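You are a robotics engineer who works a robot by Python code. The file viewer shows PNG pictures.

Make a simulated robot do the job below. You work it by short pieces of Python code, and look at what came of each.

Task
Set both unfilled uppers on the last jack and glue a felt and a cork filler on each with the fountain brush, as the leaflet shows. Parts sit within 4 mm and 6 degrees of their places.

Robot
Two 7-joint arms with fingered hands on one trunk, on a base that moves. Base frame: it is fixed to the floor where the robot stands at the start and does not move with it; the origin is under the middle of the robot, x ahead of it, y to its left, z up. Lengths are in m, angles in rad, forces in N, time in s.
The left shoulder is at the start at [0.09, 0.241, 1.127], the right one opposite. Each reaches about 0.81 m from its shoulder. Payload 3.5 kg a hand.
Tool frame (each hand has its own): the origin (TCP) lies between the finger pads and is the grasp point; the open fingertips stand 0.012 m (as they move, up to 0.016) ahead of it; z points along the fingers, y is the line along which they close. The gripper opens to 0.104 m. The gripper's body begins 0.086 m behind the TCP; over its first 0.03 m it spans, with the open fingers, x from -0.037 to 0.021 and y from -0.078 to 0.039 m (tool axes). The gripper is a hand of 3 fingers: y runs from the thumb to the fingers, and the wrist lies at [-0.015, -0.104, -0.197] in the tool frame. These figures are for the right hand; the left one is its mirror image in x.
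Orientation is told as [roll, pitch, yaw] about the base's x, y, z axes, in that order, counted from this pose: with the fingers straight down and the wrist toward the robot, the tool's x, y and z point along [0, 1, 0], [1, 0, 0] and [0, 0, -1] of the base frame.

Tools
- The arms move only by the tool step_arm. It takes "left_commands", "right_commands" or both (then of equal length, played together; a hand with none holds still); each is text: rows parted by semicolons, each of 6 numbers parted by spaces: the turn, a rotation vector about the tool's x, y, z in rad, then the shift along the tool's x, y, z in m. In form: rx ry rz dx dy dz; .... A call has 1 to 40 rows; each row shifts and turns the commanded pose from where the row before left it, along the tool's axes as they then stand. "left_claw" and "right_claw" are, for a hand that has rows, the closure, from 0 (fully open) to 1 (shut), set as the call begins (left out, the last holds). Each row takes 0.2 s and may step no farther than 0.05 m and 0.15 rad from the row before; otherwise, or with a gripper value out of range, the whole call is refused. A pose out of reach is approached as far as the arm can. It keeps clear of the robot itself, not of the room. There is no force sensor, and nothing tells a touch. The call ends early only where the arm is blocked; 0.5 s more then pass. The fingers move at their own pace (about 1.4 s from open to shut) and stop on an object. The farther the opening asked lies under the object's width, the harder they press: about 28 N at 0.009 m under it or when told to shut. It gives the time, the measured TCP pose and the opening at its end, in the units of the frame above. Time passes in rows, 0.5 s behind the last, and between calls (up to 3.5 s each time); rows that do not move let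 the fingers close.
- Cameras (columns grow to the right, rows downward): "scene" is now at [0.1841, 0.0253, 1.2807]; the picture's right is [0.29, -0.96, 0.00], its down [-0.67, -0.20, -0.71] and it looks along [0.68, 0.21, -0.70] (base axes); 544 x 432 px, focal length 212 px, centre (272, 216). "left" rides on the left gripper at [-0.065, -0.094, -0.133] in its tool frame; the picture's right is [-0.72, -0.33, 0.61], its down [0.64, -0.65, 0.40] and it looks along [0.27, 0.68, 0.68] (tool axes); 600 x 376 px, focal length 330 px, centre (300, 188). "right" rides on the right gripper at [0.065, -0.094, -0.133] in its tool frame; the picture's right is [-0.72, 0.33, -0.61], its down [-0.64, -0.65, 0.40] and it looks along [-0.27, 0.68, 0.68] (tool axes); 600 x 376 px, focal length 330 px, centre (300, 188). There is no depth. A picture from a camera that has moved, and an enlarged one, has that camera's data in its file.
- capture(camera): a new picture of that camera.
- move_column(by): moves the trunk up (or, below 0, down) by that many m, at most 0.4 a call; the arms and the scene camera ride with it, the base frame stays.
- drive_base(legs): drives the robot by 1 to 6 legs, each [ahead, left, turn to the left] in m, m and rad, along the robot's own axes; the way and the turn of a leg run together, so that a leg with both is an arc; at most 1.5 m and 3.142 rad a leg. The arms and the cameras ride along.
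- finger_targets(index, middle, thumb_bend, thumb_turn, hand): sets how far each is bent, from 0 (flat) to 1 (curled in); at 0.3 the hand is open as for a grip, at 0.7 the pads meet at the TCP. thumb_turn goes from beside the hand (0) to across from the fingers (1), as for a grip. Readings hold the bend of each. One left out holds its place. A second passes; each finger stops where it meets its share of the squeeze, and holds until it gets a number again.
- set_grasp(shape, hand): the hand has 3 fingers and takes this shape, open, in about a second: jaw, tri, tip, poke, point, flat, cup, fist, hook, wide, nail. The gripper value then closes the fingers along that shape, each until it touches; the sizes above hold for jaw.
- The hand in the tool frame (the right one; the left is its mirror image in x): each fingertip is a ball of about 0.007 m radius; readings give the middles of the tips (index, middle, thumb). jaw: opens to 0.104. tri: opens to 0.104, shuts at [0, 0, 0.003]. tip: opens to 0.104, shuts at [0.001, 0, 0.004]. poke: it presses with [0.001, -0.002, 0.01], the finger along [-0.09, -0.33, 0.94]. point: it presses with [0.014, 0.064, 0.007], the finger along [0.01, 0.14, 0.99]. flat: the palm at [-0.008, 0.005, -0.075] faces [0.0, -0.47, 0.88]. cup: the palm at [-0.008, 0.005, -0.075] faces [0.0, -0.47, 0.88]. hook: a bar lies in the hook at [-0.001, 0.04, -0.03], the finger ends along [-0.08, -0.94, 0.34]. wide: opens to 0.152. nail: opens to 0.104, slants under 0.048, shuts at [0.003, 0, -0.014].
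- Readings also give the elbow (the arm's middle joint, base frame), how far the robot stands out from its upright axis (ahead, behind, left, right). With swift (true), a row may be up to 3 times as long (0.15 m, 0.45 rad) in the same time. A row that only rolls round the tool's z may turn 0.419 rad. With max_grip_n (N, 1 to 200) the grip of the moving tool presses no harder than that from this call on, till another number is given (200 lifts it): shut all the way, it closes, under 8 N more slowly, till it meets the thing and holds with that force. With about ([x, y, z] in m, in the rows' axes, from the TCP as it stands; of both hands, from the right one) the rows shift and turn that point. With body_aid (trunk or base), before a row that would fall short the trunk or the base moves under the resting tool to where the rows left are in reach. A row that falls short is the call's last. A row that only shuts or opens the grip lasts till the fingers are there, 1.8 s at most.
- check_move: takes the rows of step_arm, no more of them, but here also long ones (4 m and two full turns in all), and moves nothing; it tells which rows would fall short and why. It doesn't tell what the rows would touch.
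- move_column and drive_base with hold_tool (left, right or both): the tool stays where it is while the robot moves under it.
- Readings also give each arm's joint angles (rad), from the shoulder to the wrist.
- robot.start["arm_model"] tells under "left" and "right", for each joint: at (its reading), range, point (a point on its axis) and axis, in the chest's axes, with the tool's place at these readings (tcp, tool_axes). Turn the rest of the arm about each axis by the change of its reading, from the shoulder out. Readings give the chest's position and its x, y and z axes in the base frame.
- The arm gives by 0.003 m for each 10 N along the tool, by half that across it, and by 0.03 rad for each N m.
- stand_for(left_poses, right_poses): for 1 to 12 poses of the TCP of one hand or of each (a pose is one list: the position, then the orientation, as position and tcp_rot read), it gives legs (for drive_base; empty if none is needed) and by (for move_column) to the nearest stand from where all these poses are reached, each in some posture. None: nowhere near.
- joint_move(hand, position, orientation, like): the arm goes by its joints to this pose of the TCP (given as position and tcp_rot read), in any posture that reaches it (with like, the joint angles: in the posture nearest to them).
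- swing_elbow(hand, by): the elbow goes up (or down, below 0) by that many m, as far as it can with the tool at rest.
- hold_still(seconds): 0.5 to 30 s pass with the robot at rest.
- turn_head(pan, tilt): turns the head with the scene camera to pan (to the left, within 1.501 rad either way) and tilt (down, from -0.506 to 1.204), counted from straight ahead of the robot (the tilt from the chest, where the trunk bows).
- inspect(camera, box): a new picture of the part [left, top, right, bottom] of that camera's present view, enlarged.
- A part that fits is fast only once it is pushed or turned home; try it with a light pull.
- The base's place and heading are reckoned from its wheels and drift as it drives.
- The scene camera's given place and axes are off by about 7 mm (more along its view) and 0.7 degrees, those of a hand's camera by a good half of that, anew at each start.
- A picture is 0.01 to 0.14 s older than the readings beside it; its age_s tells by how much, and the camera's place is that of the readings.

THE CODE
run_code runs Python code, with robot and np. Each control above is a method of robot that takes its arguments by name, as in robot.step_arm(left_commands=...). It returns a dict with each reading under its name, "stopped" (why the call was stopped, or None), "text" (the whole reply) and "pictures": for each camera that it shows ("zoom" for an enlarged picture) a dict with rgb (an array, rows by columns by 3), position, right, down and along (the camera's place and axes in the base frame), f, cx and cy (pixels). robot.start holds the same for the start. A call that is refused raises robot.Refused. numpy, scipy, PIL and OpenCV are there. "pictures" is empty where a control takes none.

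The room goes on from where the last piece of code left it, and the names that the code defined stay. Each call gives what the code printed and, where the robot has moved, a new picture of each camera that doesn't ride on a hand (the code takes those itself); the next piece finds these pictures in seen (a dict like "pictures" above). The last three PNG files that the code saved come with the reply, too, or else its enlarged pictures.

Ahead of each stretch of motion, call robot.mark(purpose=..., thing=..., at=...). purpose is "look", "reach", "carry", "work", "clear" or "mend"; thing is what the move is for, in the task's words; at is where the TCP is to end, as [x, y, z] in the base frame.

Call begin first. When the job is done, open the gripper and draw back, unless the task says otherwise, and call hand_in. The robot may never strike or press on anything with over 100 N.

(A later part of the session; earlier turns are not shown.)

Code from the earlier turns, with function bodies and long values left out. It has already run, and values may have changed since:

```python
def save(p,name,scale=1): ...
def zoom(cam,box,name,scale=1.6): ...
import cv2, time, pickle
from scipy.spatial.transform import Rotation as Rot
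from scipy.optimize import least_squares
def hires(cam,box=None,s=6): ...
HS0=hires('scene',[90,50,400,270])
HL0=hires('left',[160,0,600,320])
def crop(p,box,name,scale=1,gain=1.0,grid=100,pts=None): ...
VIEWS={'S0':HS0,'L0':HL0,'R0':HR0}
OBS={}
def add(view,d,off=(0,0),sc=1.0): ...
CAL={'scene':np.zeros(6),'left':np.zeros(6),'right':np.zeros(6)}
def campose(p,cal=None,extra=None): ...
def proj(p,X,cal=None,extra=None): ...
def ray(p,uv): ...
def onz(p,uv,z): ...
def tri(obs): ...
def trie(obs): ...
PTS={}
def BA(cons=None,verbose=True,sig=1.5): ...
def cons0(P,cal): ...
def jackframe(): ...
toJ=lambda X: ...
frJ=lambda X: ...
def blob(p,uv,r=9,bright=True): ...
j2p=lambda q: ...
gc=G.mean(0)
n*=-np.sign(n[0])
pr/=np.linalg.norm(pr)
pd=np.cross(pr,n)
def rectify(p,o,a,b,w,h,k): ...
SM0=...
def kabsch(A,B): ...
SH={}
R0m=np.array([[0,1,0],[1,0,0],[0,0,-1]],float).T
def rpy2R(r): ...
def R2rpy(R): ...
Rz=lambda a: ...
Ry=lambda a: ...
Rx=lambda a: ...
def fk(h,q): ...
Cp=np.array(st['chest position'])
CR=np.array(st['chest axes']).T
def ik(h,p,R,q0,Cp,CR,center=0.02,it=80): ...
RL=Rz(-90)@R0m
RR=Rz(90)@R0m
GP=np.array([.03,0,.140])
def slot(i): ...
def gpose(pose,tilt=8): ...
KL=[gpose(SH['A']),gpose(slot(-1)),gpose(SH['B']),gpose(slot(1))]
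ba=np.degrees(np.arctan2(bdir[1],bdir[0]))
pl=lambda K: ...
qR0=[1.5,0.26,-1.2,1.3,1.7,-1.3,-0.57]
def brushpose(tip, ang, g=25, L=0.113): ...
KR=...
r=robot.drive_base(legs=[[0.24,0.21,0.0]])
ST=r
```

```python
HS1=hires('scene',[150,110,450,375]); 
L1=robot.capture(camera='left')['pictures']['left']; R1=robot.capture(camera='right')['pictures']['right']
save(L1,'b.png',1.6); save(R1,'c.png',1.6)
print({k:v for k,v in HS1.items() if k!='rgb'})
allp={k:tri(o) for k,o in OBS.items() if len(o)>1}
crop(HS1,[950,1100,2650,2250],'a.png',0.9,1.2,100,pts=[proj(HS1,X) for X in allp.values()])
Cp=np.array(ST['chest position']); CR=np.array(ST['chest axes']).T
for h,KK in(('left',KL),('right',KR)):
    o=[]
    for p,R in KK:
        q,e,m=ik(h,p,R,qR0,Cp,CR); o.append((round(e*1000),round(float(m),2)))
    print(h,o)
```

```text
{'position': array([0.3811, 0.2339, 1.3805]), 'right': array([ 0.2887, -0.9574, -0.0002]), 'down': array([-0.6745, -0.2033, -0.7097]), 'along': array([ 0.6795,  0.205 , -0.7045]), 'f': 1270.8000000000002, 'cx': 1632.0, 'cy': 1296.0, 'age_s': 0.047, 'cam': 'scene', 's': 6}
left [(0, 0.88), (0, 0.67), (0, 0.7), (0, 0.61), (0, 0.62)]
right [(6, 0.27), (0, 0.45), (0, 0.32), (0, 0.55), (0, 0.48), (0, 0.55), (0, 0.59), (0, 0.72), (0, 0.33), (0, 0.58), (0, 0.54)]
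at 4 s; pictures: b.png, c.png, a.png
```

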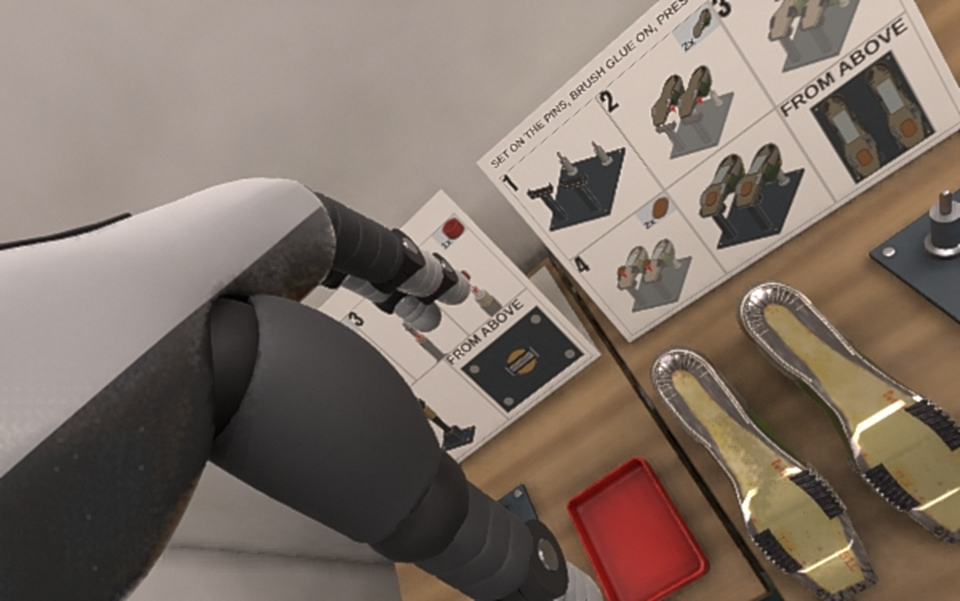

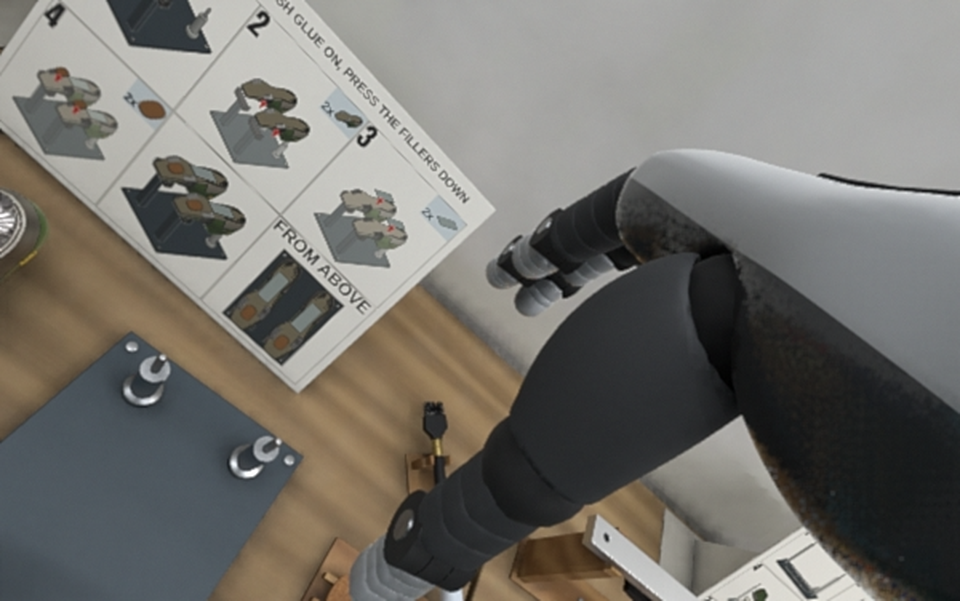

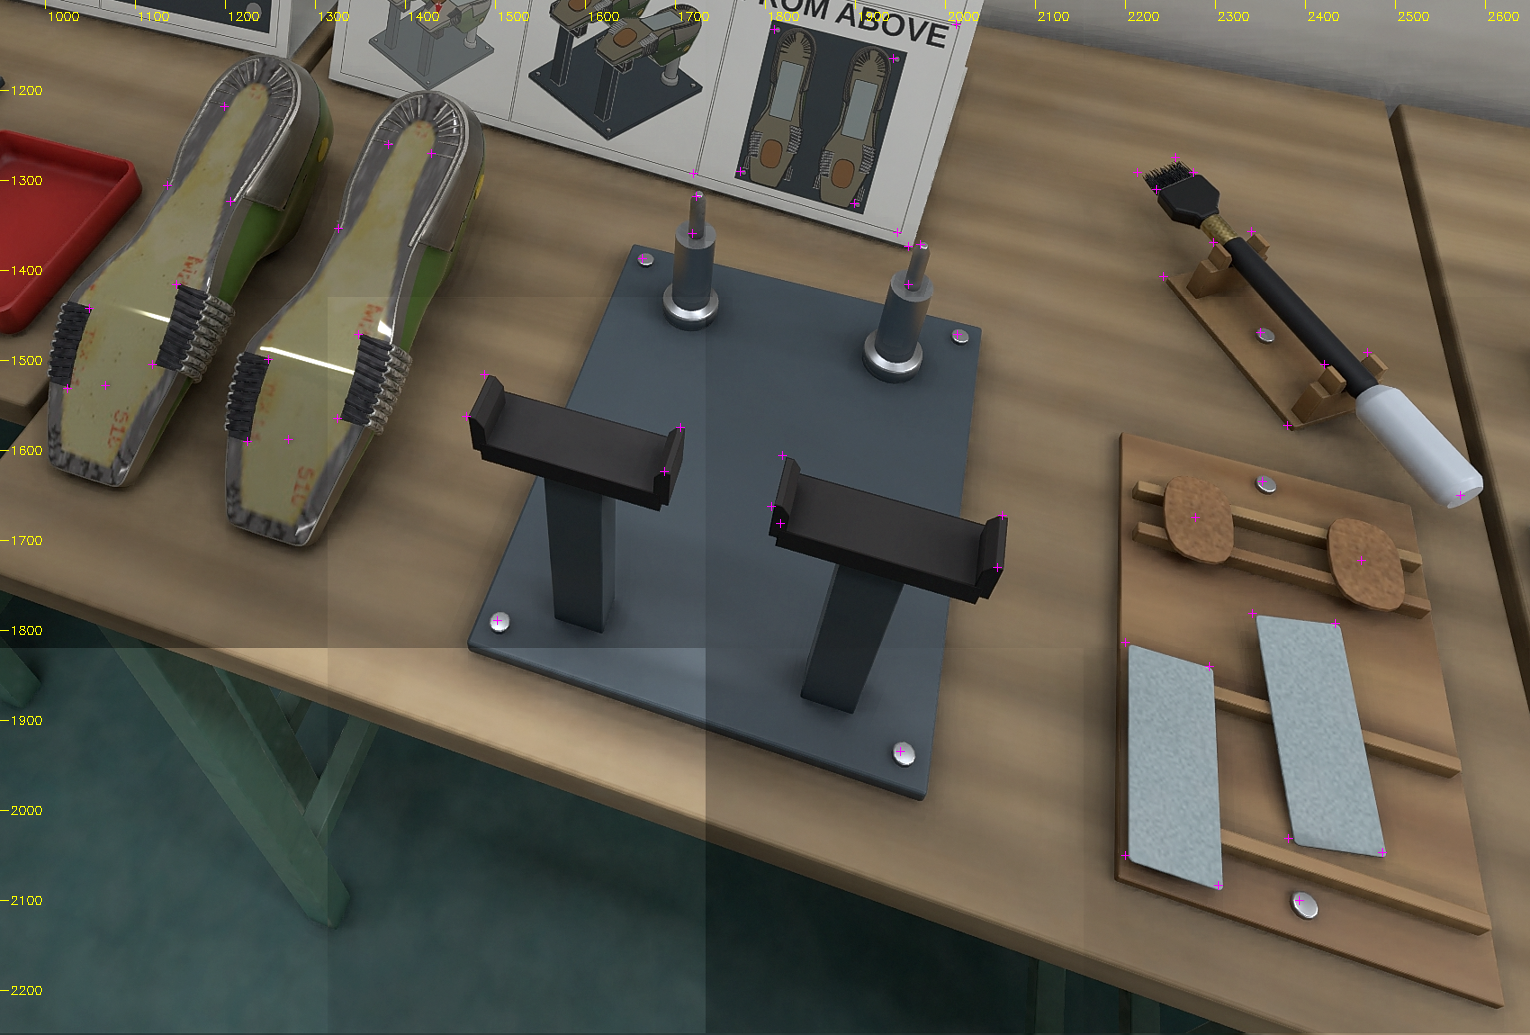

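```python
HL1=hires('left',[290,0,600,376]); HR1=hires('right',[0,0,320,376])
VIEWS.update(S1=HS1,L1=HL1,R1=HR1)
for v in('S0','L0','R0'):
    VIEWS[v]['grp']=0
GT=np.zeros(3)
def campose(p,cal=None,extra=None,gt=None):
    c=(CAL if cal is None else cal)[p['cam']]+(p.get('extra',np.zeros(6)) if extra is None else extra)
    if '_R' not in p:
        R=np.array([p['right'],p['down'],p['along']]).T; U,_,Vt=np.linalg.svd(R); p['_R']=U@Vt
    R=p['_R']; o=p['position']+R@c[:3]; R=R@Rot.from_rotvec(c[3:]).as_matrix()
    if p.get('grp',1)==0:
        g=GT if gt is None else gt; cs,sn=np.cos(g[2]),np.sin(g[2]); Q=np.array([[cs,-sn,0],[sn,cs,0],[0,0,1]]); o=Q@o+[g[0],g[1],0]; R=Q@R
    return o,R
def proj(p,X,cal=None,extra=None,gt=None):
    o,R=campose(p,cal,extra,gt); q=(np.asarray(X)-o)@R
    return np.stack([p['cx']+p['f']*q[...,0]/q[...,2],p['cy']+p['f']*q[...,1]/q[...,2]],-1)
def basis(n):
    n=np.array(n,float);n/=np.linalg.norm(n); a=np.cross([1,0,0] if abs(n[0])<.8 else [0,0,1],n); a/=np.linalg.norm(a); return a,np.cross(a,n),n
def onplane(p,uv,X,n):
    o,d=ray(p,uv); return o+d*((X-o)@n)/(d@n)
def match(pn,pref,uvref,X,n,T=.006,S=.006,k=5000,Xn=None,Rn=np.eye(3)):
    a,b,n=basis(n); Xr=onplane(pref,uvref,X,n)
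    A=rectify(pref,Xr-T*a-T*b,a,b,2*T+1e-9,2*T+1e-9,k)
    X2=Xr if Xn is None else Xn; a2,b2=Rn@a,Rn@b
    uv=proj(pn,X2); H,W=pn['rgb'].shape[:2]
    if not(15<uv[0]<W-15 and 15<uv[1]<H-15): return None,0
    B=rectify(pn,X2-(T+S)*a2-(T+S)*b2,a2,b2,2*(T+S)+1e-9,2*(T+S)+1e-9,k)
    g=lambda I:cv2.GaussianBlur(np.log(I.astype(np.float32).mean(2)+15),(0,0),1.5)
    m=cv2.matchTemplate(g(B),g(A),cv2.TM_CCOEFF_NORMED); j,i=np.unravel_index(m.argmax(),m.shape)
    if not(0<i<m.shape[1]-1 and 0<j<m.shape[0]-1): return None,0
    di=.5*(m[j,i-1]-m[j,i+1])/(m[j,i-1]-2*m[j,i]+m[j,i+1]); dj=.5*(m[j-1,i]-m[j+1,i])/(m[j-1,i]-2*m[j,i]+m[j+1,i])
    return tuple(proj(pn,X2+((i+di)/k-S)*a2+((j+dj)/k-S)*b2)),float(m.max())
NRM={}; REF={}
for k in OBS:
    if k[0] in 'gq' or k=='leaf': NRM[k]=n
    elif k[:2] in('A_','B_'): NRM[k]=np.array([-.45,0,.89]) if k[2] in 'rld' else np.array([-.25,0,.97])
    elif k in('bFL','bFR','bBR','bBL','tB','tF','bb','c1','c2','postL','postR') or k[:2]=='f1': NRM[k]=np.array([0,0,1.])
    elif k[:2]=='f2': NRM[k]=np.array([-.22,0,.97])
# more leaflet points
o2=PTS['g1']-((PTS['g1']-gc)@n)*n
LI=rectify(HL0,o2,pr,pd,0.38,0.26,3000); gl=LI.mean(2).astype(np.float32)
cs=cv2.goodFeaturesToTrack(gl,45,0.03,80,blockSize=9)[:,0]
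for i,c in enumerate(cs):
    X=o2+pr*c[0]/3000+pd*c[1]/3000; uv=proj(HL0,X)
    if 30<uv[1]: OBS['k%d'%i]={'L0':tuple(uv)}; PTS['k%d'%i]=X; NRM['k%d'%i]=n
for k,o in OBS.items():
    if len(o)>1: PTS.setdefault(k,tri(o))
def automatch(v,names=None,thr=.85,S=.006):
    got=[]
    for k in (names or list(NRM)):
        if k not in PTS or k not in OBS or v in OBS[k]: continue
        X=PTS[k]; dn=X-campose(VIEWS[v])[0]; dn/=np.linalg.norm(dn)
        def sc(w): d=X-campose(VIEWS[w])[0]; return d@dn/np.linalg.norm(d)
        refs=[w for w in OBS[k] if w in('S0','L0','R0')] or list(OBS[k])
        w='L0' if (k[0]=='k') else max(refs,key=sc)
        T=.012 if k[0] in'kgq' else (.025 if k in('c1','c2') else .007)
        uv,s_=match(VIEWS[v],VIEWS[w],OBS[k][w],X,NRM[k],T=T,S=S)
        if uv is not None and s_>thr: OBS[k][v]=uv; got.append(k)
    print(v,got)
for v in('S0','R0'): automatch(v,[k for k in NRM if k[0]=='k'],.88,.003)
for v in('S1','L1','R1'): automatch(v)
from scipy.sparse import lil_matrix
def BA(cons=None,sig=1.2,show=4):
    global GT
    names=[k for k,o in OBS.items() if len(o)>=2]; vs=list(VIEWS); cams=['scene','left','right']; nv=len(vs); ix={k:i for i,k in enumerate(names)}
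    x0=np.concatenate([CAL[c] for c in cams]+[GT]+[VIEWS[v].get('extra',np.zeros(6)) for v in vs]+[PTS[k] if k in PTS else tri(OBS[k]) for k in names])
    vi={v:np.array([ix[k] for k in names if v in OBS[k]],int) for v in vs}; vo={v:np.array([OBS[k][v] for k in names if v in OBS[k]]).reshape(-1,2) for v in vs}
    def unpack(x): return {c:x[6*i:6*i+6] for i,c in enumerate(cams)},x[18:21],x[21:21+6*nv].reshape(-1,6),x[21+6*nv:].reshape(-1,3)
    def res(x):
        cal,gt,ex,P=unpack(x); r=[]
        for i,v in enumerate(vs):
            if len(vi[v]):
                e=(proj(VIEWS[v],P[vi[v]],cal,ex[i],gt)-vo[v])/(sig*VIEWS[v]['f']/1270); d=np.linalg.norm(e,axis=1,keepdims=True)+1e-9
                r.append((e*np.sqrt(4*np.log1p(d**2/4))/d).ravel())
            r.append(ex[i]/np.array([.0005]*3+[.0012]*3))
        r.append(cal['scene']/np.array([.004,.004,.007]+[.007]*3)); r.append(gt/np.array([.01,.01,.01]))
        for c in cams[1:]: r.append(cal[c]/np.array([.0025,.0025,.004]+[.004]*3))
        if cons: r.append(np.array(cons(dict(zip(names,P)),cal)))
        return np.concatenate(r)
    s=least_squares(res,x0,x_scale=0.01,max_nfev=25)
    cal,GT,ex,P=unpack(s.x)
    for c in cams: CAL[c]=cal[c].copy()
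    for i,v in enumerate(vs): VIEWS[v]['extra']=ex[i].copy()
    PTS.update(zip(names,P)); print(CAL,GT)
    for i,v in enumerate(vs):
        e=np.linalg.norm(proj(VIEWS[v],P[vi[v]])-vo[v],axis=1) if len(vi[v]) else np.zeros(1)
        print(v,len(e),'med',round(np.median(e),2),ex[i]*1000,[(names[j],round(float(x),1)) for j,x in zip(vi[v],e) if x>show])
    cov=np.linalg.inv(s.jac.T@s.jac); print('sd',np.sqrt(np.diag(cov)[:18])*1000)
    return s
def cons0(P,cal):
    r=[(P[a][2]-P['bFL'][2])/.0003 for a in('bFR','bBR','bBL')]
    r+=[(P['postL'][2]-P['postR'][2])/.0005,(P['tB'][2]-P['tF'][2])/.0003]
    r+=[(np.linalg.norm(P['bFL']-P['bBR'])+np.linalg.norm(P['bFR']-P['bBL'])-2*np.hypot(.234,.186))/.001]
    return r
t=time.time(); s=BA(cons0); print(time.time()-t); Jc,JR,Ja=jackframe(); print(Jc,Ja)
for k in('bFL','bFR','bBR','bBL','pinL','pinR','postL','postR'): print(k,toJ(PTS[k])*1000)
```

```text
S0 ['k1', 'k2', 'k3', 'k4', 'k5', 'k6', 'k7', 'k8', 'k9', 'k10', 'k12', 'k14', 'k15', 'k16', 'k17', 'k18', 'k19', 'k21', 'k22', 'k23', 'k24', 'k25', 'k26', 'k28', 'k30', 'k32', 'k33', 'k35', 'k36', 'k37', 'k38', 'k39', 'k40', 'k41', 'k42', 'k43', 'k44']
R0 ['k21', 'k30', 'k35']
S1 ['bFL', 'bFR', 'bBR', 'tB', 'tF', 'bb', 'f1BL', 'f1BR', 'f1FR', 'f1FL', 'f2BL', 'f2BR', 'f2FR', 'f2FL', 'bBL', 'A_rT1', 'A_rT2', 'A_lT1', 'A_lT2', 'A_dot', 'A_plR', 'A_wL', 'B_rT1', 'B_rT2', 'B_lT1', 'B_lT2', 'B_dot', 'B_wR', 'B_wL', 'qBL', 'qBR', 'qFL', 'qFR', 'gTL', 'g1', 'g2', 'g3', 'g4', 'g5', 'g6', 'g7', 'g8', 'c2', 'c1', 'postL', 'k1', 'k2', 'k3', 'k4', 'k5', 'k6', 'k7', 'k8', 'k9', 'k10', 'k11', 'k12', 'k14', 'k15', 'k16', 'k17', 'k18', 'k19', 'k20', 'k21', 'k22', 'k23', 'k24', 'k25', 'k26', 'k28', 'k30', 'k32', 'k33', 'k35', 'k36', 'k37', 'k38', 'k39', 'k40', 'k41', 'k42', 'k43', 'k44']
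L1 ['bBL', 'A_lT1', 'A_plR', 'B_rT1', 'B_rT2', 'B_lT1', 'B_lT2', 'qBL', 'qBR', 'qFL', 'qFR', 'gTL', 'g1', 'g2', 'g4', 'g5', 'g7', 'k2', 'k3', 'k4', 'k5', 'k6', 'k7', 'k8', 'k9', 'k11', 'k12', 'k14', 'k15', 'k16', 'k17', 'k18', 'k19', 'k20', 'k21', 'k22', 'k23', 'k24', 'k25', 'k26', 'k28', 'k30', 'k32', 'k33', 'k35', 'k36', 'k37', 'k38', 'k39', 'k40', 'k41', 'k42', 'k43', 'k44']
R1 ['bBR', 'leaf', 'bBL', 'qBL', 'qBR', 'qFL', 'qFR', 'g3', 'g4', 'g5', 'g6', 'g7', 'g8', 'postL', 'k1', 'k2', 'k3', 'k4', 'k6', 'k7', 'k8', 'k9', 'k10', 'k11', 'k12', 'k14', 'k17', 'k18', 'k19', 'k20', 'k21', 'k22', 'k23', 'k24', 'k26', 'k30', 'k32', 'k33', 'k35', 'k36', 'k37', 'k38', 'k39', 'k40', 'k41', 'k42', 'k43', 'k44']
{'scene': array([-0.0002, -0.0015, -0.0025,  0.0013,  0.0021, -0.0013]), 'left': array([-0.0015, -0.0012,  0.0017, -0.0022,  0.0002,  0.0018]), 'right': array([-0.0012,  0.0023, -0.0002,  0.0023,  0.0005, -0.001 ])} [-0.0015  0.0002 -0.0027]
S0 106 med 0.24 [ 0.1461 -0.0176 -0.1629 -0.2201  0.017  -0.0143] []
L0 92 med 0.3 [-0.265   0.0155  0.1602 -0.2696 -0.8743 -0.1656] []
R0 35 med 0.57 [-0.0575  0.1779  0.0019 -0.3917 -0.0917  0.4261] []
S1 84 med 0.14 [-0.1491 -0.0062  0.1503  0.2581  0.0437 -0.0236] [('A_lT1', 4.4)]
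L1 54 med 0.12 [ 0.2061 -0.065  -0.1336  0.0749  0.892   0.3232] []
R1 48 med 0.1 [ 0.0096 -0.0877 -0.0049  0.6026  0.1373 -0.5131] [('leaf', 4.3)]
sd [1.8838 1.7884 2.5427 1.9406 2.5855 2.4733 1.7721 1.7715 2.5298 2.4769 2.1011 2.4112 1.8046 1.7961 2.4909 2.3643 2.6103 2.2685]
8.34343433380127
[0.7024 0.2547 0.8634] -0.020591061177018512
bFL [-116.7581   93.0811   -0.0061]
bFR [-117.1045  -93.0659   -0.0013]
bBR [117.1165 -93.1522   0.0005]
bBL [116.7461  93.1371   0.0069]
pinL [86.9651 56.8362 94.4519]
pinR [ 89.4895 -58.1846  93.5534]
postL [90.112  58.3695 61.9353]
postR [ 90.1105 -58.249   61.9604]
at 4 s; pictures: 168_zoom.png, 169_zoom.png, 170_zoom.png
```

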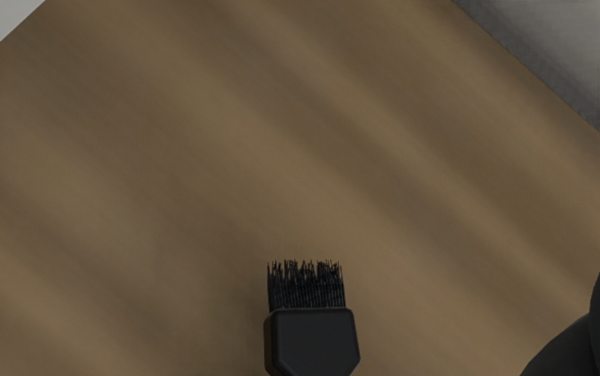

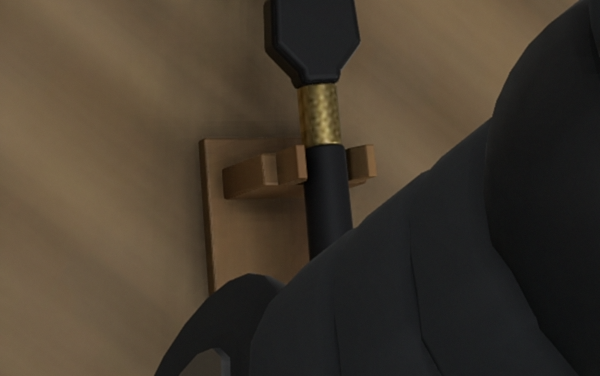

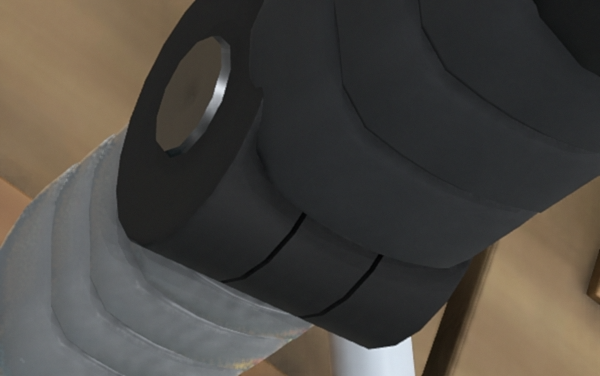

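```python
HS1b=hires('scene',[400,190,544,350]); HS1['rgb'][1140:2100,2690:]=HS1b['rgb'][1140:2100,2690:]
crop(HS0,[2100,650,3264,1600],'a.png',1.0,1.4,100)
crop(HS1,[2400,1100,3264,2300],'b.png',1.0,1.4,100)
crop(HR1,[1700,1700,3000,2256],'c.png',1.0,1.4,100)
```

```text
at 4 s; pictures: a.png, b.png, c.png
```

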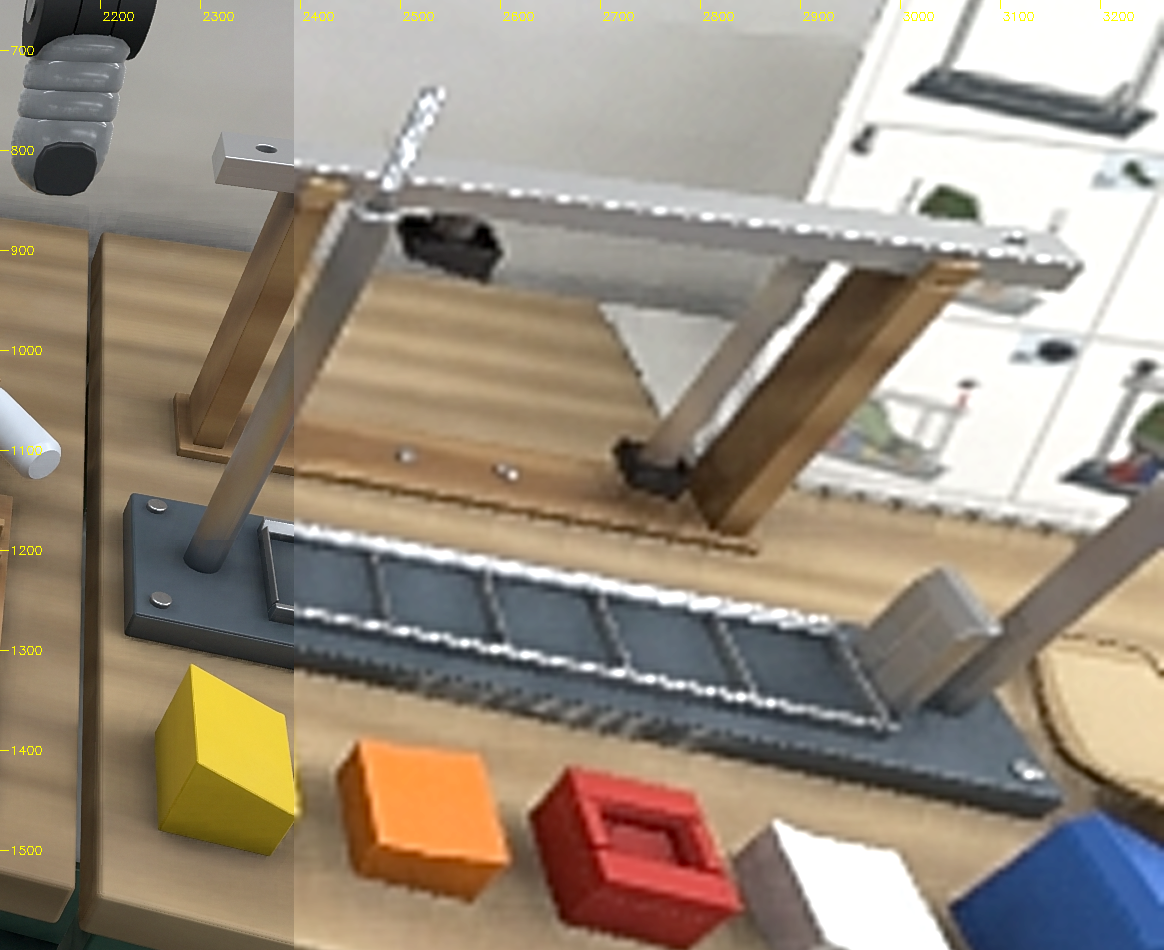

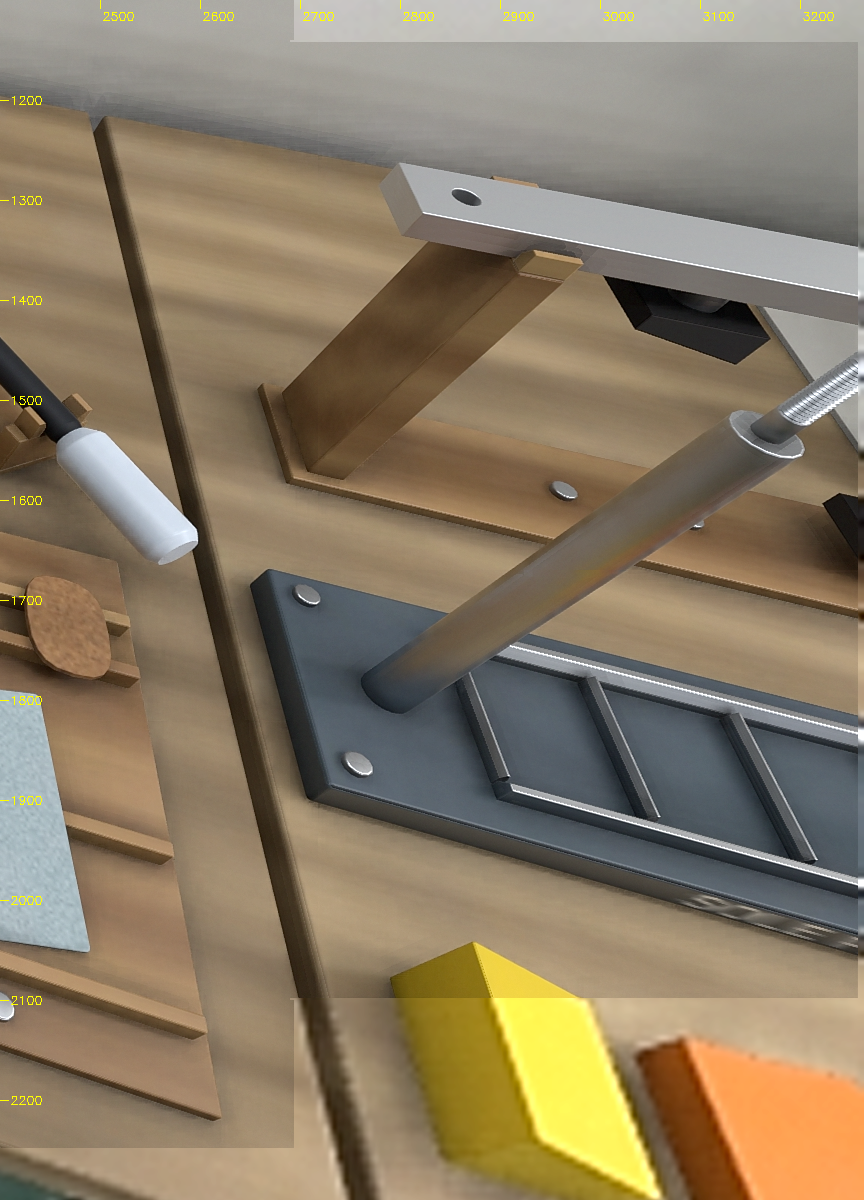

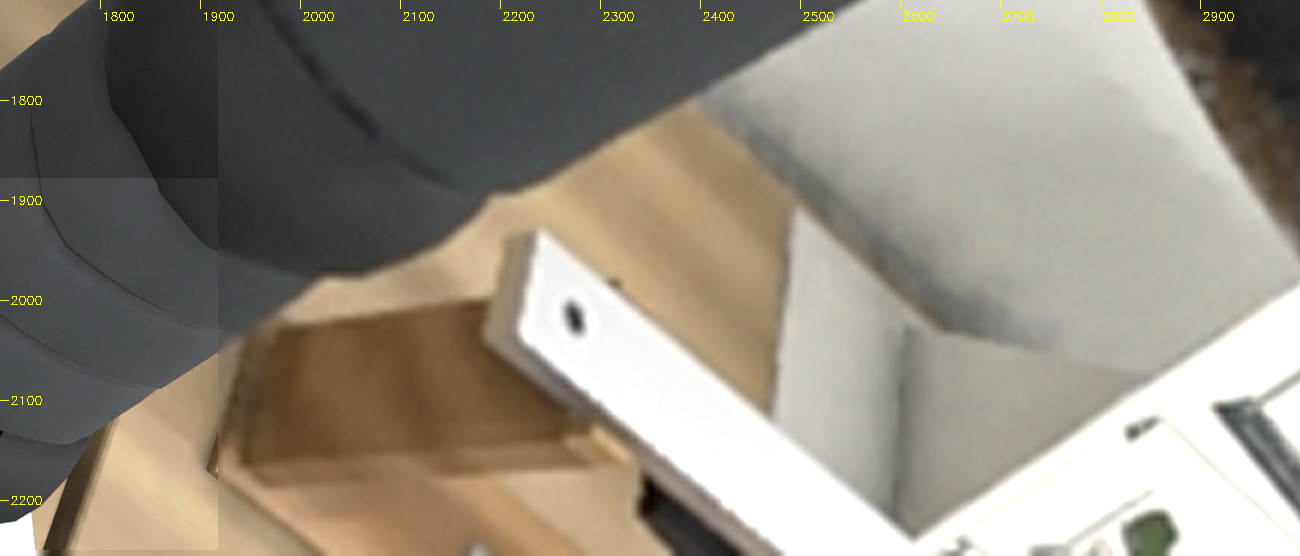

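```python
N={'barF':{'S0':(2324,806),'S1':(2822,1312),'R1':(2217,2032)},'barB':{'S0':(2321,783),'S1':(2800,1263),'R1':(2238,1930)},
'postTop':{'S0':(2478,862),'S1':(3167,1535)},'postBase':{'S0':(2304,1206),'S1':(2790,1788)},'leg':{'S0':(2292,1093),'S1':(2707,1572)},'yel':{'S0':(2292,1315),'S1':(2875,2041)}}
NP={}
for k,o in N.items(): NP[k]=tri(o); print(k,*trie(o))
o,d=ray(HS0,(2535,740)); t=((NP['postTop'][:2]-o[:2])@d[:2])/(d[:2]@d[:2]); print('screw top',o+t*d)
print(onz(HS1,(2505,1218),.85),onz(HS1,(2500,1650),.85))
for k in ['br_end','br_hL','br_hR','fk1','fk2','fk3','fk4','bb','c1','c2','f1BL','f1BR','f1FR','f1FL','f2BL','f2BR','f2FR','f2FL','tB','tF','gTL','g3','leaf']: print(k,PTS[k])
```

```text
barF [ 0.8687 -0.1263  1.0152] [0.1, 0.6, 0.5]
barB [ 0.9006 -0.128   1.0142] [0.8, 1.8, 0.8]
postTop [ 0.7398 -0.1607  1.0509] [0.3, 0.5]
postBase [ 0.7391 -0.1589  0.8706] [0.2, 0.2]
leg [ 0.8575 -0.1648  0.859 ] [0.1, 0.1]
yel [ 0.6284 -0.138   0.8953] [0.6, 0.7]
screw top [ 0.7401 -0.1597  1.0983]
[ 1.1261 -0.124   0.85  ] [ 0.7896 -0.0667  0.85  ]
br_end [ 0.7681 -0.0771  0.8888]
br_hL [0.9417 0.0562 0.8902]
br_hR [0.9581 0.0359 0.8955]
fk1 [0.903  0.0268 0.893 ]
fk2 [0.9204 0.0043 0.8913]
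fk3 [ 0.8288 -0.023   0.8927]
fk4 [ 0.8432 -0.0456  0.8931]
bb [ 0.8752 -0.0095  0.8569]
c1 [0.7318 0.0388 0.8702]
c2 [ 0.7316 -0.0362  0.8688]
f1BL [0.6576 0.0719 0.8682]
f1BR [0.6566 0.0372 0.8692]
f1FR [0.5672 0.0389 0.8679]
f1FL [0.5681 0.0734 0.8674]
f2BL [0.6838 0.0192 0.8766]
f2BR [ 0.6889 -0.0156  0.878 ]
f2FR [ 0.6022 -0.0294  0.8594]
f2FL [0.5974 0.0049 0.8576]
tB [0.7704 0.0005 0.859 ]
tF [0.5742 0.0048 0.859 ]
gTL [1.0756 0.5944 1.1163]
g3 [1.0328 0.3207 1.0894]
leaf [0.8853 0.1924 0.8535]
at 4 s; pictures: none, as the robot has not moved
```

```python
bd=(PTS['br_hL']+PTS['br_hR'])/2-PTS['br_end']; ba=np.degrees(np.arctan2(bd[1],bd[0])); print(ba)
g=30
def bp(tip,ang,L=.115):   # bristles toward the robot and down by ang; wrist on the right
    d=np.array([-np.cos(np.radians(ang)),0,-np.sin(np.radians(ang))]); return tip-L*d, Ry(-(ang-g))@RR
KR={'hover':(np.array([.66,0.0,1.15]),Rz(15)@R0m),'brush':(np.array([.873,-.010,.889]),Rz(ba)@Ry(-g)@RL),'brushup':(np.array([.86,-.010,1.05]),Rz(ba)@Ry(-g)@RL),
'g1':bp(frJ([.07,.058,.15]),60),'g2':bp(frJ([-.1,.058,.17]),60),'g3':bp(frJ([-.1,-.058,.17]),60),'g4':bp(frJ([.07,-.058,.15]),60),
'f1':(np.array([.613,.056,.868]),RR),'f2':(np.array([.644,-.005,.868]),Rz(9)@Ry(-13)@RR),'c1':(np.array([.731,.039,.868]),R0m),'c2':(np.array([.731,-.036,.868]),R0m),
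'pf1':(frJ([.028,.058,.165]),Ry(14)@RR),'pf2':(frJ([.028,-.058,.165]),Ry(14)@RR),'pc1':(frJ([-.075,.058,.175]),R0m),'pc2':(frJ([-.075,-.058,.175]),R0m),'pc1b':(frJ([-.075,.058,.175]),Rz(90)@R0m)}
QR={}
for k,(p,R) in KR.items():
    q,e,m=ik('right',p,R,[1.2,.6,-.9,1.5,1.5,-1.3,0],Cp,CR); QR[k]=q; P,Q,pts,_=fk('right',q)
    print(k,round(e*1000),round(m,2),q.round(2),'elbow',(Cp+CR@pts[3]).round(3),'wrist',(Cp+CR@pts[5]).round(3))
q0=np.array(ST['right_joint angles'])
for a in np.linspace(0,1,11):
    P,Q,pts,_=fk('right',q0+(QR['hover']-q0)*a); print(round(a,1),Cp+CR@P,Cp+CR@pts[5],Cp+CR@pts[3])
```

```text
34.103966148568254
hover 0 0.23 [ 1.94  1.1  -1.38  2.29  1.41 -1.43  0.96] elbow [ 0.452 -0.288  1.273] wrist [ 0.563 -0.042  1.347]
brush 0 0.66 [ 0.66  0.26 -0.48  1.51 -0.12 -1.34  1.59] elbow [ 0.473 -0.097  0.989] wrist [0.722 0.014 1.052]
brushup 0 0.41 [ 1.36  0.68 -1.18  1.75  0.57 -1.6   2.05] elbow [ 0.538 -0.201  1.158] wrist [0.709 0.014 1.213]
g1 0 0.46 [ 1.64  0.05 -1.27  1.18  1.32 -1.03 -0.63] elbow [ 0.599 -0.022  1.224] wrist [0.746 0.207 1.291]
g2 0 0.59 [ 1.8   0.2  -1.4   1.92  1.17 -1.13  0.08] elbow [ 0.594 -0.065  1.267] wrist [0.576 0.21  1.311]
g3 0 0.32 [ 1.73  0.59 -1.3   2.19  1.28 -1.14 -0.06] elbow [ 0.561 -0.178  1.246] wrist [0.573 0.094 1.311]
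g4 0 0.79 [ 1.56  0.39 -1.17  1.47  1.38 -1.1  -0.71] elbow [ 0.584 -0.122  1.203] wrist [0.743 0.091 1.291]
f1 0 0.55 [ 0.82  0.91 -1.06  1.97  1.47 -1.07 -0.76] elbow [ 0.44  -0.255  1.081] wrist [ 0.628 -0.049  1.065]
f2 0 0.6 [ 0.68  1.02 -0.87  1.92  1.57 -1.04 -1.22] elbow [ 0.407 -0.278  1.088] wrist [ 0.631 -0.113  1.064]
c1 0 0.56 [ 0.96  0.74 -1.23  1.96  0.43 -1.32  1.19] elbow [ 0.482 -0.216  1.073] wrist [0.627 0.024 1.065]
c2 0 0.54 [ 0.85  0.93 -1.09  1.97  0.51 -1.18  1.05] elbow [ 0.441 -0.259  1.087] wrist [ 0.627 -0.051  1.065]
pf1 0 0.33 [ 1.5  -0.08 -1.2   0.84  1.76 -1.37 -0.65] elbow [0.592 0.017 1.183] wrist [0.794 0.208 1.216]
pf2 0 0.59 [ 1.45  0.29 -1.18  1.2   1.83 -1.42 -0.64] elbow [ 0.587 -0.093  1.168] wrist [0.792 0.092 1.216]
pc1 0 0.27 [ 1.96 -0.13 -1.75  1.82  1.19 -1.54  1.98] elbow [0.582 0.034 1.303] wrist [0.524 0.299 1.236]
pc2 0 0.3 [ 1.98  0.25 -1.79  2.21  1.12 -1.54  2.01] elbow [ 0.584 -0.08   1.309] wrist [0.522 0.183 1.236]
pc1b 0 0.59 [ 1.51  0.18 -1.35  1.71  1.48 -1.13 -0.08] elbow [ 0.594 -0.06   1.182] wrist [0.644 0.21  1.236]
0.0 [0.7097 0.2066 1.2917] [0.6054 0.1916 1.489 ] [ 0.5547 -0.0617  1.3813]
0.1 [0.663  0.2669 1.2877] [0.6113 0.1637 1.4794] [ 0.5552 -0.0888  1.3726]
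0.2 [0.6127 0.3086 1.3253] [0.615  0.1364 1.4681] [ 0.5533 -0.1155  1.363 ]
0.3 [0.5876 0.3222 1.3916] [0.6165 0.1098 1.4555] [ 0.5489 -0.1415  1.3525]
0.4 [0.6034 0.3068 1.4586] [0.6157 0.0841 1.4417] [ 0.542  -0.1666  1.3413]
0.5 [0.6549 0.268  1.4956] [0.6125 0.0594 1.4269] [ 0.5327 -0.1906  1.3298]
0.6 [0.7197 0.2153 1.4837] [0.607  0.036  1.4115] [ 0.521  -0.2133  1.3181]
0.7 [0.7688 0.1576 1.4224] [0.5992 0.0141 1.3956] [ 0.5069 -0.2346  1.3064]
0.8 [0.7788 0.1013 1.3288] [ 0.5893 -0.0062  1.3794] [ 0.4906 -0.2541  1.2949]
0.9 [0.7405 0.049  1.2294] [ 0.5772 -0.0249  1.3632] [ 0.4723 -0.2719  1.2838]
1.0 [ 0.66 -0.    1.15] [ 0.5631 -0.0416  1.3473] [ 0.4521 -0.2877  1.2733]
at 4 s; pictures: none, as the robot has not moved
```

```python
def fakeview(h,p,R):
    v={'left':HL1,'right':HR1}[h]; Rt=rpy2R(ST1[h+'_tcp_rot']); pt=np.array(ST1[h+'_position'])
    T=R@Rt.T
    return dict(cam=h,position=p+T@(v['position']-pt),right=T@v['right'],down=T@v['down'],along=T@v['along'],f=330.3,cx=300,cy=188)
ST1=ST
keys={'pin':frJ([.09,-.058,.093]),'heel':frJ([.12,-.058,.2]),'toe':frJ([-.1,-.058,.21]),'brtip':PTS['br_hL'],'brend':PTS['br_end'],'c1':PTS['c1'],'f1':PTS['f1FL']}
for p,yaw in [((.62,-.02,1.15),15),((.62,-.02,1.15),30),((.66,-.03,1.15),40),((.58,0.0,1.15),20)]:
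    v=fakeview('right',np.array(p),Rz(yaw)@R0m); q,e,m=ik('right',np.array(p),Rz(yaw)@R0m,QR['hover'],Cp,CR)
    print(p,yaw,round(m,2),{k:proj(v,X).round().tolist() for k,X in keys.items()})
from scipy.spatial.transform import Slerp
from scipy.interpolate import CubicSpline
def cur(h): return np.array(ST[h+'_position']),rpy2R(ST[h+'_tcp_rot'])
CMD={}
def path(start,wps,v=.035,w=.11,ease=True,blend=.03):
    # poses along a polyline with rounded corners and gentle start and end
    P=[start[0]]+[np.array(x[0],float) for x in wps]; Rs=[start[1]]+[x[1] for x in wps]
    seg=[max(np.linalg.norm(P[i+1]-P[i])/v,Rot.from_matrix(Rs[i].T@Rs[i+1]).magnitude()/w,1e-3) for i in range(len(wps))]
    T=np.r_[0,np.cumsum(seg)]; sl=Slerp(T,Rot.from_matrix(np.array(Rs))); P=np.array(P)
    pos=lambda t:np.array([np.interp(t,T,P[:,j]) for j in range(3)])
    if ease:
        n=int(np.ceil(T[-1]+1.2)); sp=np.ones(n); sp[0]=.45; sp[-1]=.35 if n>1 else 1
        ts=np.cumsum(sp)/sp.sum()*T[-1]
    else: n=int(np.ceil(T[-1]-1e-6)); ts=np.arange(1,n+1)/n*T[-1]
    out=[]
    for t in ts:
        t=min(t,T[-1]); b=min(blend/v,t,T[-1]-t)
        out.append((np.mean([pos(t+x) for x in np.linspace(-b,b,7)],0),sl(t).as_matrix()))
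    return out
def rows(start,poses):
    p,R=start; o=[]
    for q,Q in poses:
        o.append(' '.join('%.5f'%x for x in np.r_[Rot.from_matrix(R.T@Q).as_rotvec(),R.T@(q-p)])); p,R=q,Q
    return '; '.join(o)
def refit(s_):
    ks=[k for k in SM0 if s_+'_'+k in PTS]
    return ks,np.array([PTS[s_+'_'+k] for k in ks])
for s_ in 'AB':
    ks,B=refit(s_); A=np.array([SM0[k] for k in ks])/1000; R,t=kabsch(A,B); SH[s_]=(R,t)
    print(s_,np.degrees(Rot.from_matrix(R).as_euler('xyz')),t,R@GP+t)
    for k,a,b in zip(ks,A,B): print('  ',k,R.T@(b-t)*1000,(R.T@(b-t)-a)*1000,list(OBS[s_+'_'+k]))
pA,RA=gpose(SH['A'],10)
ps=path(cur('left'),[(pA+[0,0,.085],RA)]); print(len(ps),pA,R2rpy(RA))
print(robot.check_move(left_commands=rows(cur('left'),ps))['text'])
```

```text
(0.62, -0.02, 1.15) 15 0.09 {'pin': [165.0, 77.0], 'heel': [221.0, 9.0], 'toe': [-33.0, 14.0], 'brtip': [272.0, 147.0], 'brend': [261.0, 270.0], 'c1': [183.0, 223.0], 'f1': [29.0, 288.0]}
(0.62, -0.02, 1.15) 30 0.15 {'pin': [219.0, 100.0], 'heel': [279.0, 47.0], 'toe': [70.0, 11.0], 'brtip': [305.0, 183.0], 'brend': [269.0, 300.0], 'c1': [204.0, 237.0], 'f1': [51.0, 263.0]}
(0.66, -0.03, 1.15) 40 0.36 {'pin': [222.0, 110.0], 'heel': [285.0, 62.0], 'toe': [62.0, -8.0], 'brtip': [305.0, 208.0], 'brend': [243.0, 325.0], 'c1': [186.0, 247.0], 'f1': [16.0, 249.0]}
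(0.58, 0.0, 1.15) 20 0.0 {'pin': [216.0, 91.0], 'heel': [273.0, 34.0], 'toe': [88.0, 34.0], 'brtip': [303.0, 160.0], 'brend': [289.0, 274.0], 'c1': [221.0, 225.0], 'f1': [89.0, 272.0]}
A [ -0.8478 -26.3531  -1.2916] [0.7795 0.4709 0.7775] [0.7443 0.4738 0.9163]
   rT1 [-23.0781 -19.7384 173.352 ] [-0.0781  0.0616 -0.048 ] ['S0', 'L0', 'S1']
   rT2 [-65.2319 -24.1399 172.913 ] [ 0.5181 -0.3899  0.913 ] ['S0', 'L0', 'S1']
   lT1 [-46.8777  20.595  176.1209] [-0.1277  0.345   0.6209] ['S0', 'L0', 'S1', 'L1']
   lT2 [-87.942   18.9646 168.9767] [ 0.558   0.2146 -1.1233] ['S0', 'L0', 'S1']
   wL [ 29.7189  18.1143 159.1901] [ 0.4689 -0.3857 -0.8099] ['S0', 'L0', 'S1']
   plL [ 84.7432  12.3178 149.0743] [-1.2568 -0.1822  2.0743] ['S0', 'L0']
   plR [ 85.9176 -11.9134 145.3729] [-0.0824  0.3366 -1.6271] ['S0', 'L0', 'S1', 'L1']
B [ -2.0153 -26.142   -1.0306] [0.7812 0.5729 0.7772] [0.7466 0.5785 0.916 ]
   rT1 [-23.2186 -19.6182 172.8394] [-0.2186  0.1818 -0.5606] ['S0', 'L0', 'S1', 'L1']
   rT2 [-65.4999 -24.1384 172.4344] [ 0.2501 -0.3884  0.4344] ['S0', 'L0', 'S1', 'L1']
   lT1 [-47.1597  20.6006 176.3985] [-0.4097  0.3506  0.8985] ['S0', 'L0', 'S1', 'L1']
   lT2 [-88.0076  19.0113 169.375 ] [ 0.4924  0.2613 -0.725 ] ['S0', 'L0', 'S1', 'L1']
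   wR [ 29.2601 -22.9917 160.1344] [ 0.0101 -0.7417  0.1344] ['S0', 'L0', 'S1']
   wL [ 29.3816  18.3373 159.8727] [ 0.1316 -0.1627 -0.1273] ['S0', 'L0', 'S1']
   plL [ 85.7442  12.9993 146.9456] [-0.2558  0.4993 -0.0544] ['S0', 'L0']
16 [0.7443 0.4738 0.9163] [ 0.2855 -0.0133 -1.5999]
every row is in reach
left fingertips at the last pose, as now bent (base frame): [[0.737, 0.417, 0.996], [0.754, 0.415, 1.0], [0.746, 0.534, 0.998]]
at 4 s; pictures: scene
```

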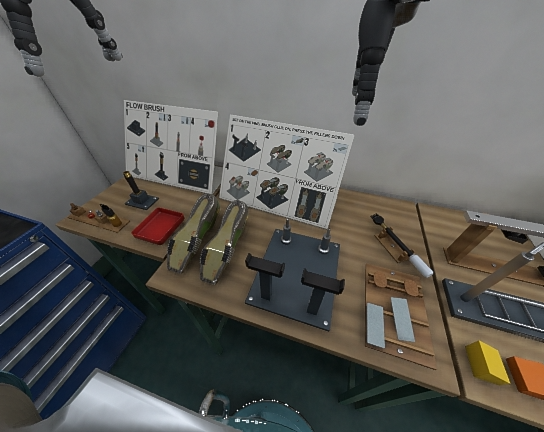

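```python
ph=np.array([.66,-.03,1.16]); Rh=Rz(40)@R0m
qh,e,m=ik('right',ph,Rh,QR['hover'],Cp,CR); print(qh,m)
robot.mark(purpose='reach',thing='fountain brush',at=ph.tolist())
try:
    r=robot.joint_move(hand='right',position=ph.tolist(),orientation=R2rpy(Rh).tolist(),like=qh.tolist()); ST=r; print(r['text'])
except robot.Refused as e: print('refused',e)
```

```text
[ 1.7633  1.2158 -1.1804  2.1356  1.6864 -1.3222  0.2702] 0.3776283390394868
time: 9.0
left_position: [0.6521, 0.5959, 1.3288]
left_tcp_rot: [-0.003, 0.002, -0.001]
left_opening: 0.1035
left_shape: jaw
left_bend: [0.3, 0.3, 0.3, 0.97]
left_fingertips: [[-0.0057, 0.0579, 0.0029], [0.0109, 0.059, 0.0038], [0.0001, -0.0594, 0.0022]]
left_joint angles: [2.018, 1.129, -0.864, 1.716, 1.496, -2.009, 0.524]
left_elbow: [0.4311, 0.7117, 1.2929]
right_position: [0.6589, -0.0292, 1.1596]
right_tcp_rot: [0.0, 0.001, 0.701]
right_opening: 0.1038
right_shape: jaw
right_bend: [0.3, 0.3, 0.3, 0.97]
right_fingertips: [[0.0062, 0.0578, 0.0032], [-0.0108, 0.059, 0.0038], [-0.0003, -0.0585, 0.0017]]
right_joint angles: [1.744, 1.215, -1.157, 2.135, 1.688, -1.33, 0.267]
right_elbow: [0.4218, -0.3076, 1.2475]
trunk travel left (down, up): [-0.323, 0.431]
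robot x, y, heading: [0.2358, 0.2073, -0.002]
stands out: [0.494, 0.24, 0.576, 0.584]
chest position: [0.2764, 0.2092, 1.2289]
chest axes: [[0.9939, -0.0011, -0.1101], [0.0011, 1.0, -0.0001], [0.1101, 0.0, 0.9939]]
head pan, tilt: [0.293, 0.782]
at 9 s; pictures: scene
```

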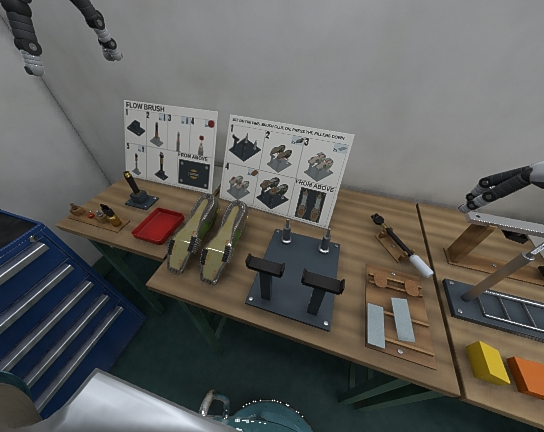

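```python
def run(h,poses,claw=None,start=None,hold=0,**kw):
    global ST
    s0=start or CMD.get(h) or cur(h)
    poses=list(poses)+[poses[-1]]*hold
    a={h+'_commands':rows(s0,poses)}
    if claw is not None: a[h+'_claw']=claw
    r=robot.step_arm(**a,**kw); ST=r; CMD[h]=poses[-1]
    p,R=cur(h)
    print('t',r['time'],'stopped',r['stopped'],'pos',p,'err mm',(p-poses[-1][0])*1000,'rot err deg',np.degrees(Rot.from_matrix(R@poses[-1][1].T).as_rotvec()),'open',r[h+'_opening'])
    print(' tips',r[h+'_fingertips'],'q',r[h+'_joint angles'],'chest',r['chest position'])
    if r['stopped']: print(r['text']); CMD.pop(h)
    return r
def go(h,wps,claw=None,v=.035,w=.11,ease=True,hold=0,blend=.03,**kw):
    s0=CMD.get(h) or cur(h); return run(h,path(s0,wps,v,w,ease,blend),claw,s0,hold,**kw)
GP=np.array([.030,-.002,.140])
pA,RA=gpose(SH['A'],10)
robot.mark(purpose='reach',thing='first unfilled upper',at=pA.tolist())
r=go('left',[(pA+[0,0,.075],RA)],claw=0.18)
HL2=hires('left',[0,0,600,376],3); HR2=hires('right',[0,0,330,376],4)
crop(HL2,[0,0,1800,1128],'a.png',0.75,1.1,100,pts=[proj(HL2,PTS[k]) for k in PTS if k[0] in 'Abp'])
crop(HR2,[0,0,1500,1504],'b.png',0.8,1.1,100,pts=[proj(HR2,PTS[k]) for k in PTS if k[0] in 'bpfct'])
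```

```text
t 12.6 stopped None pos [0.742  0.4733 0.9902] err mm [-2.203   1.5435 -1.0899] rot err deg [-0.0399  0.0848 -0.121 ] open 0.0862
 tips [[-0.0067, 0.0499, 0.0043], [0.0109, 0.0488, 0.0046], [0.0001, -0.0496, 0.0036]] q [1.192, 1.061, -1.058, 1.676, 1.833, -1.14, -1.236] chest [0.2772, 0.2104, 1.2292]
at 13 s; pictures: scene, a.png, b.png
```

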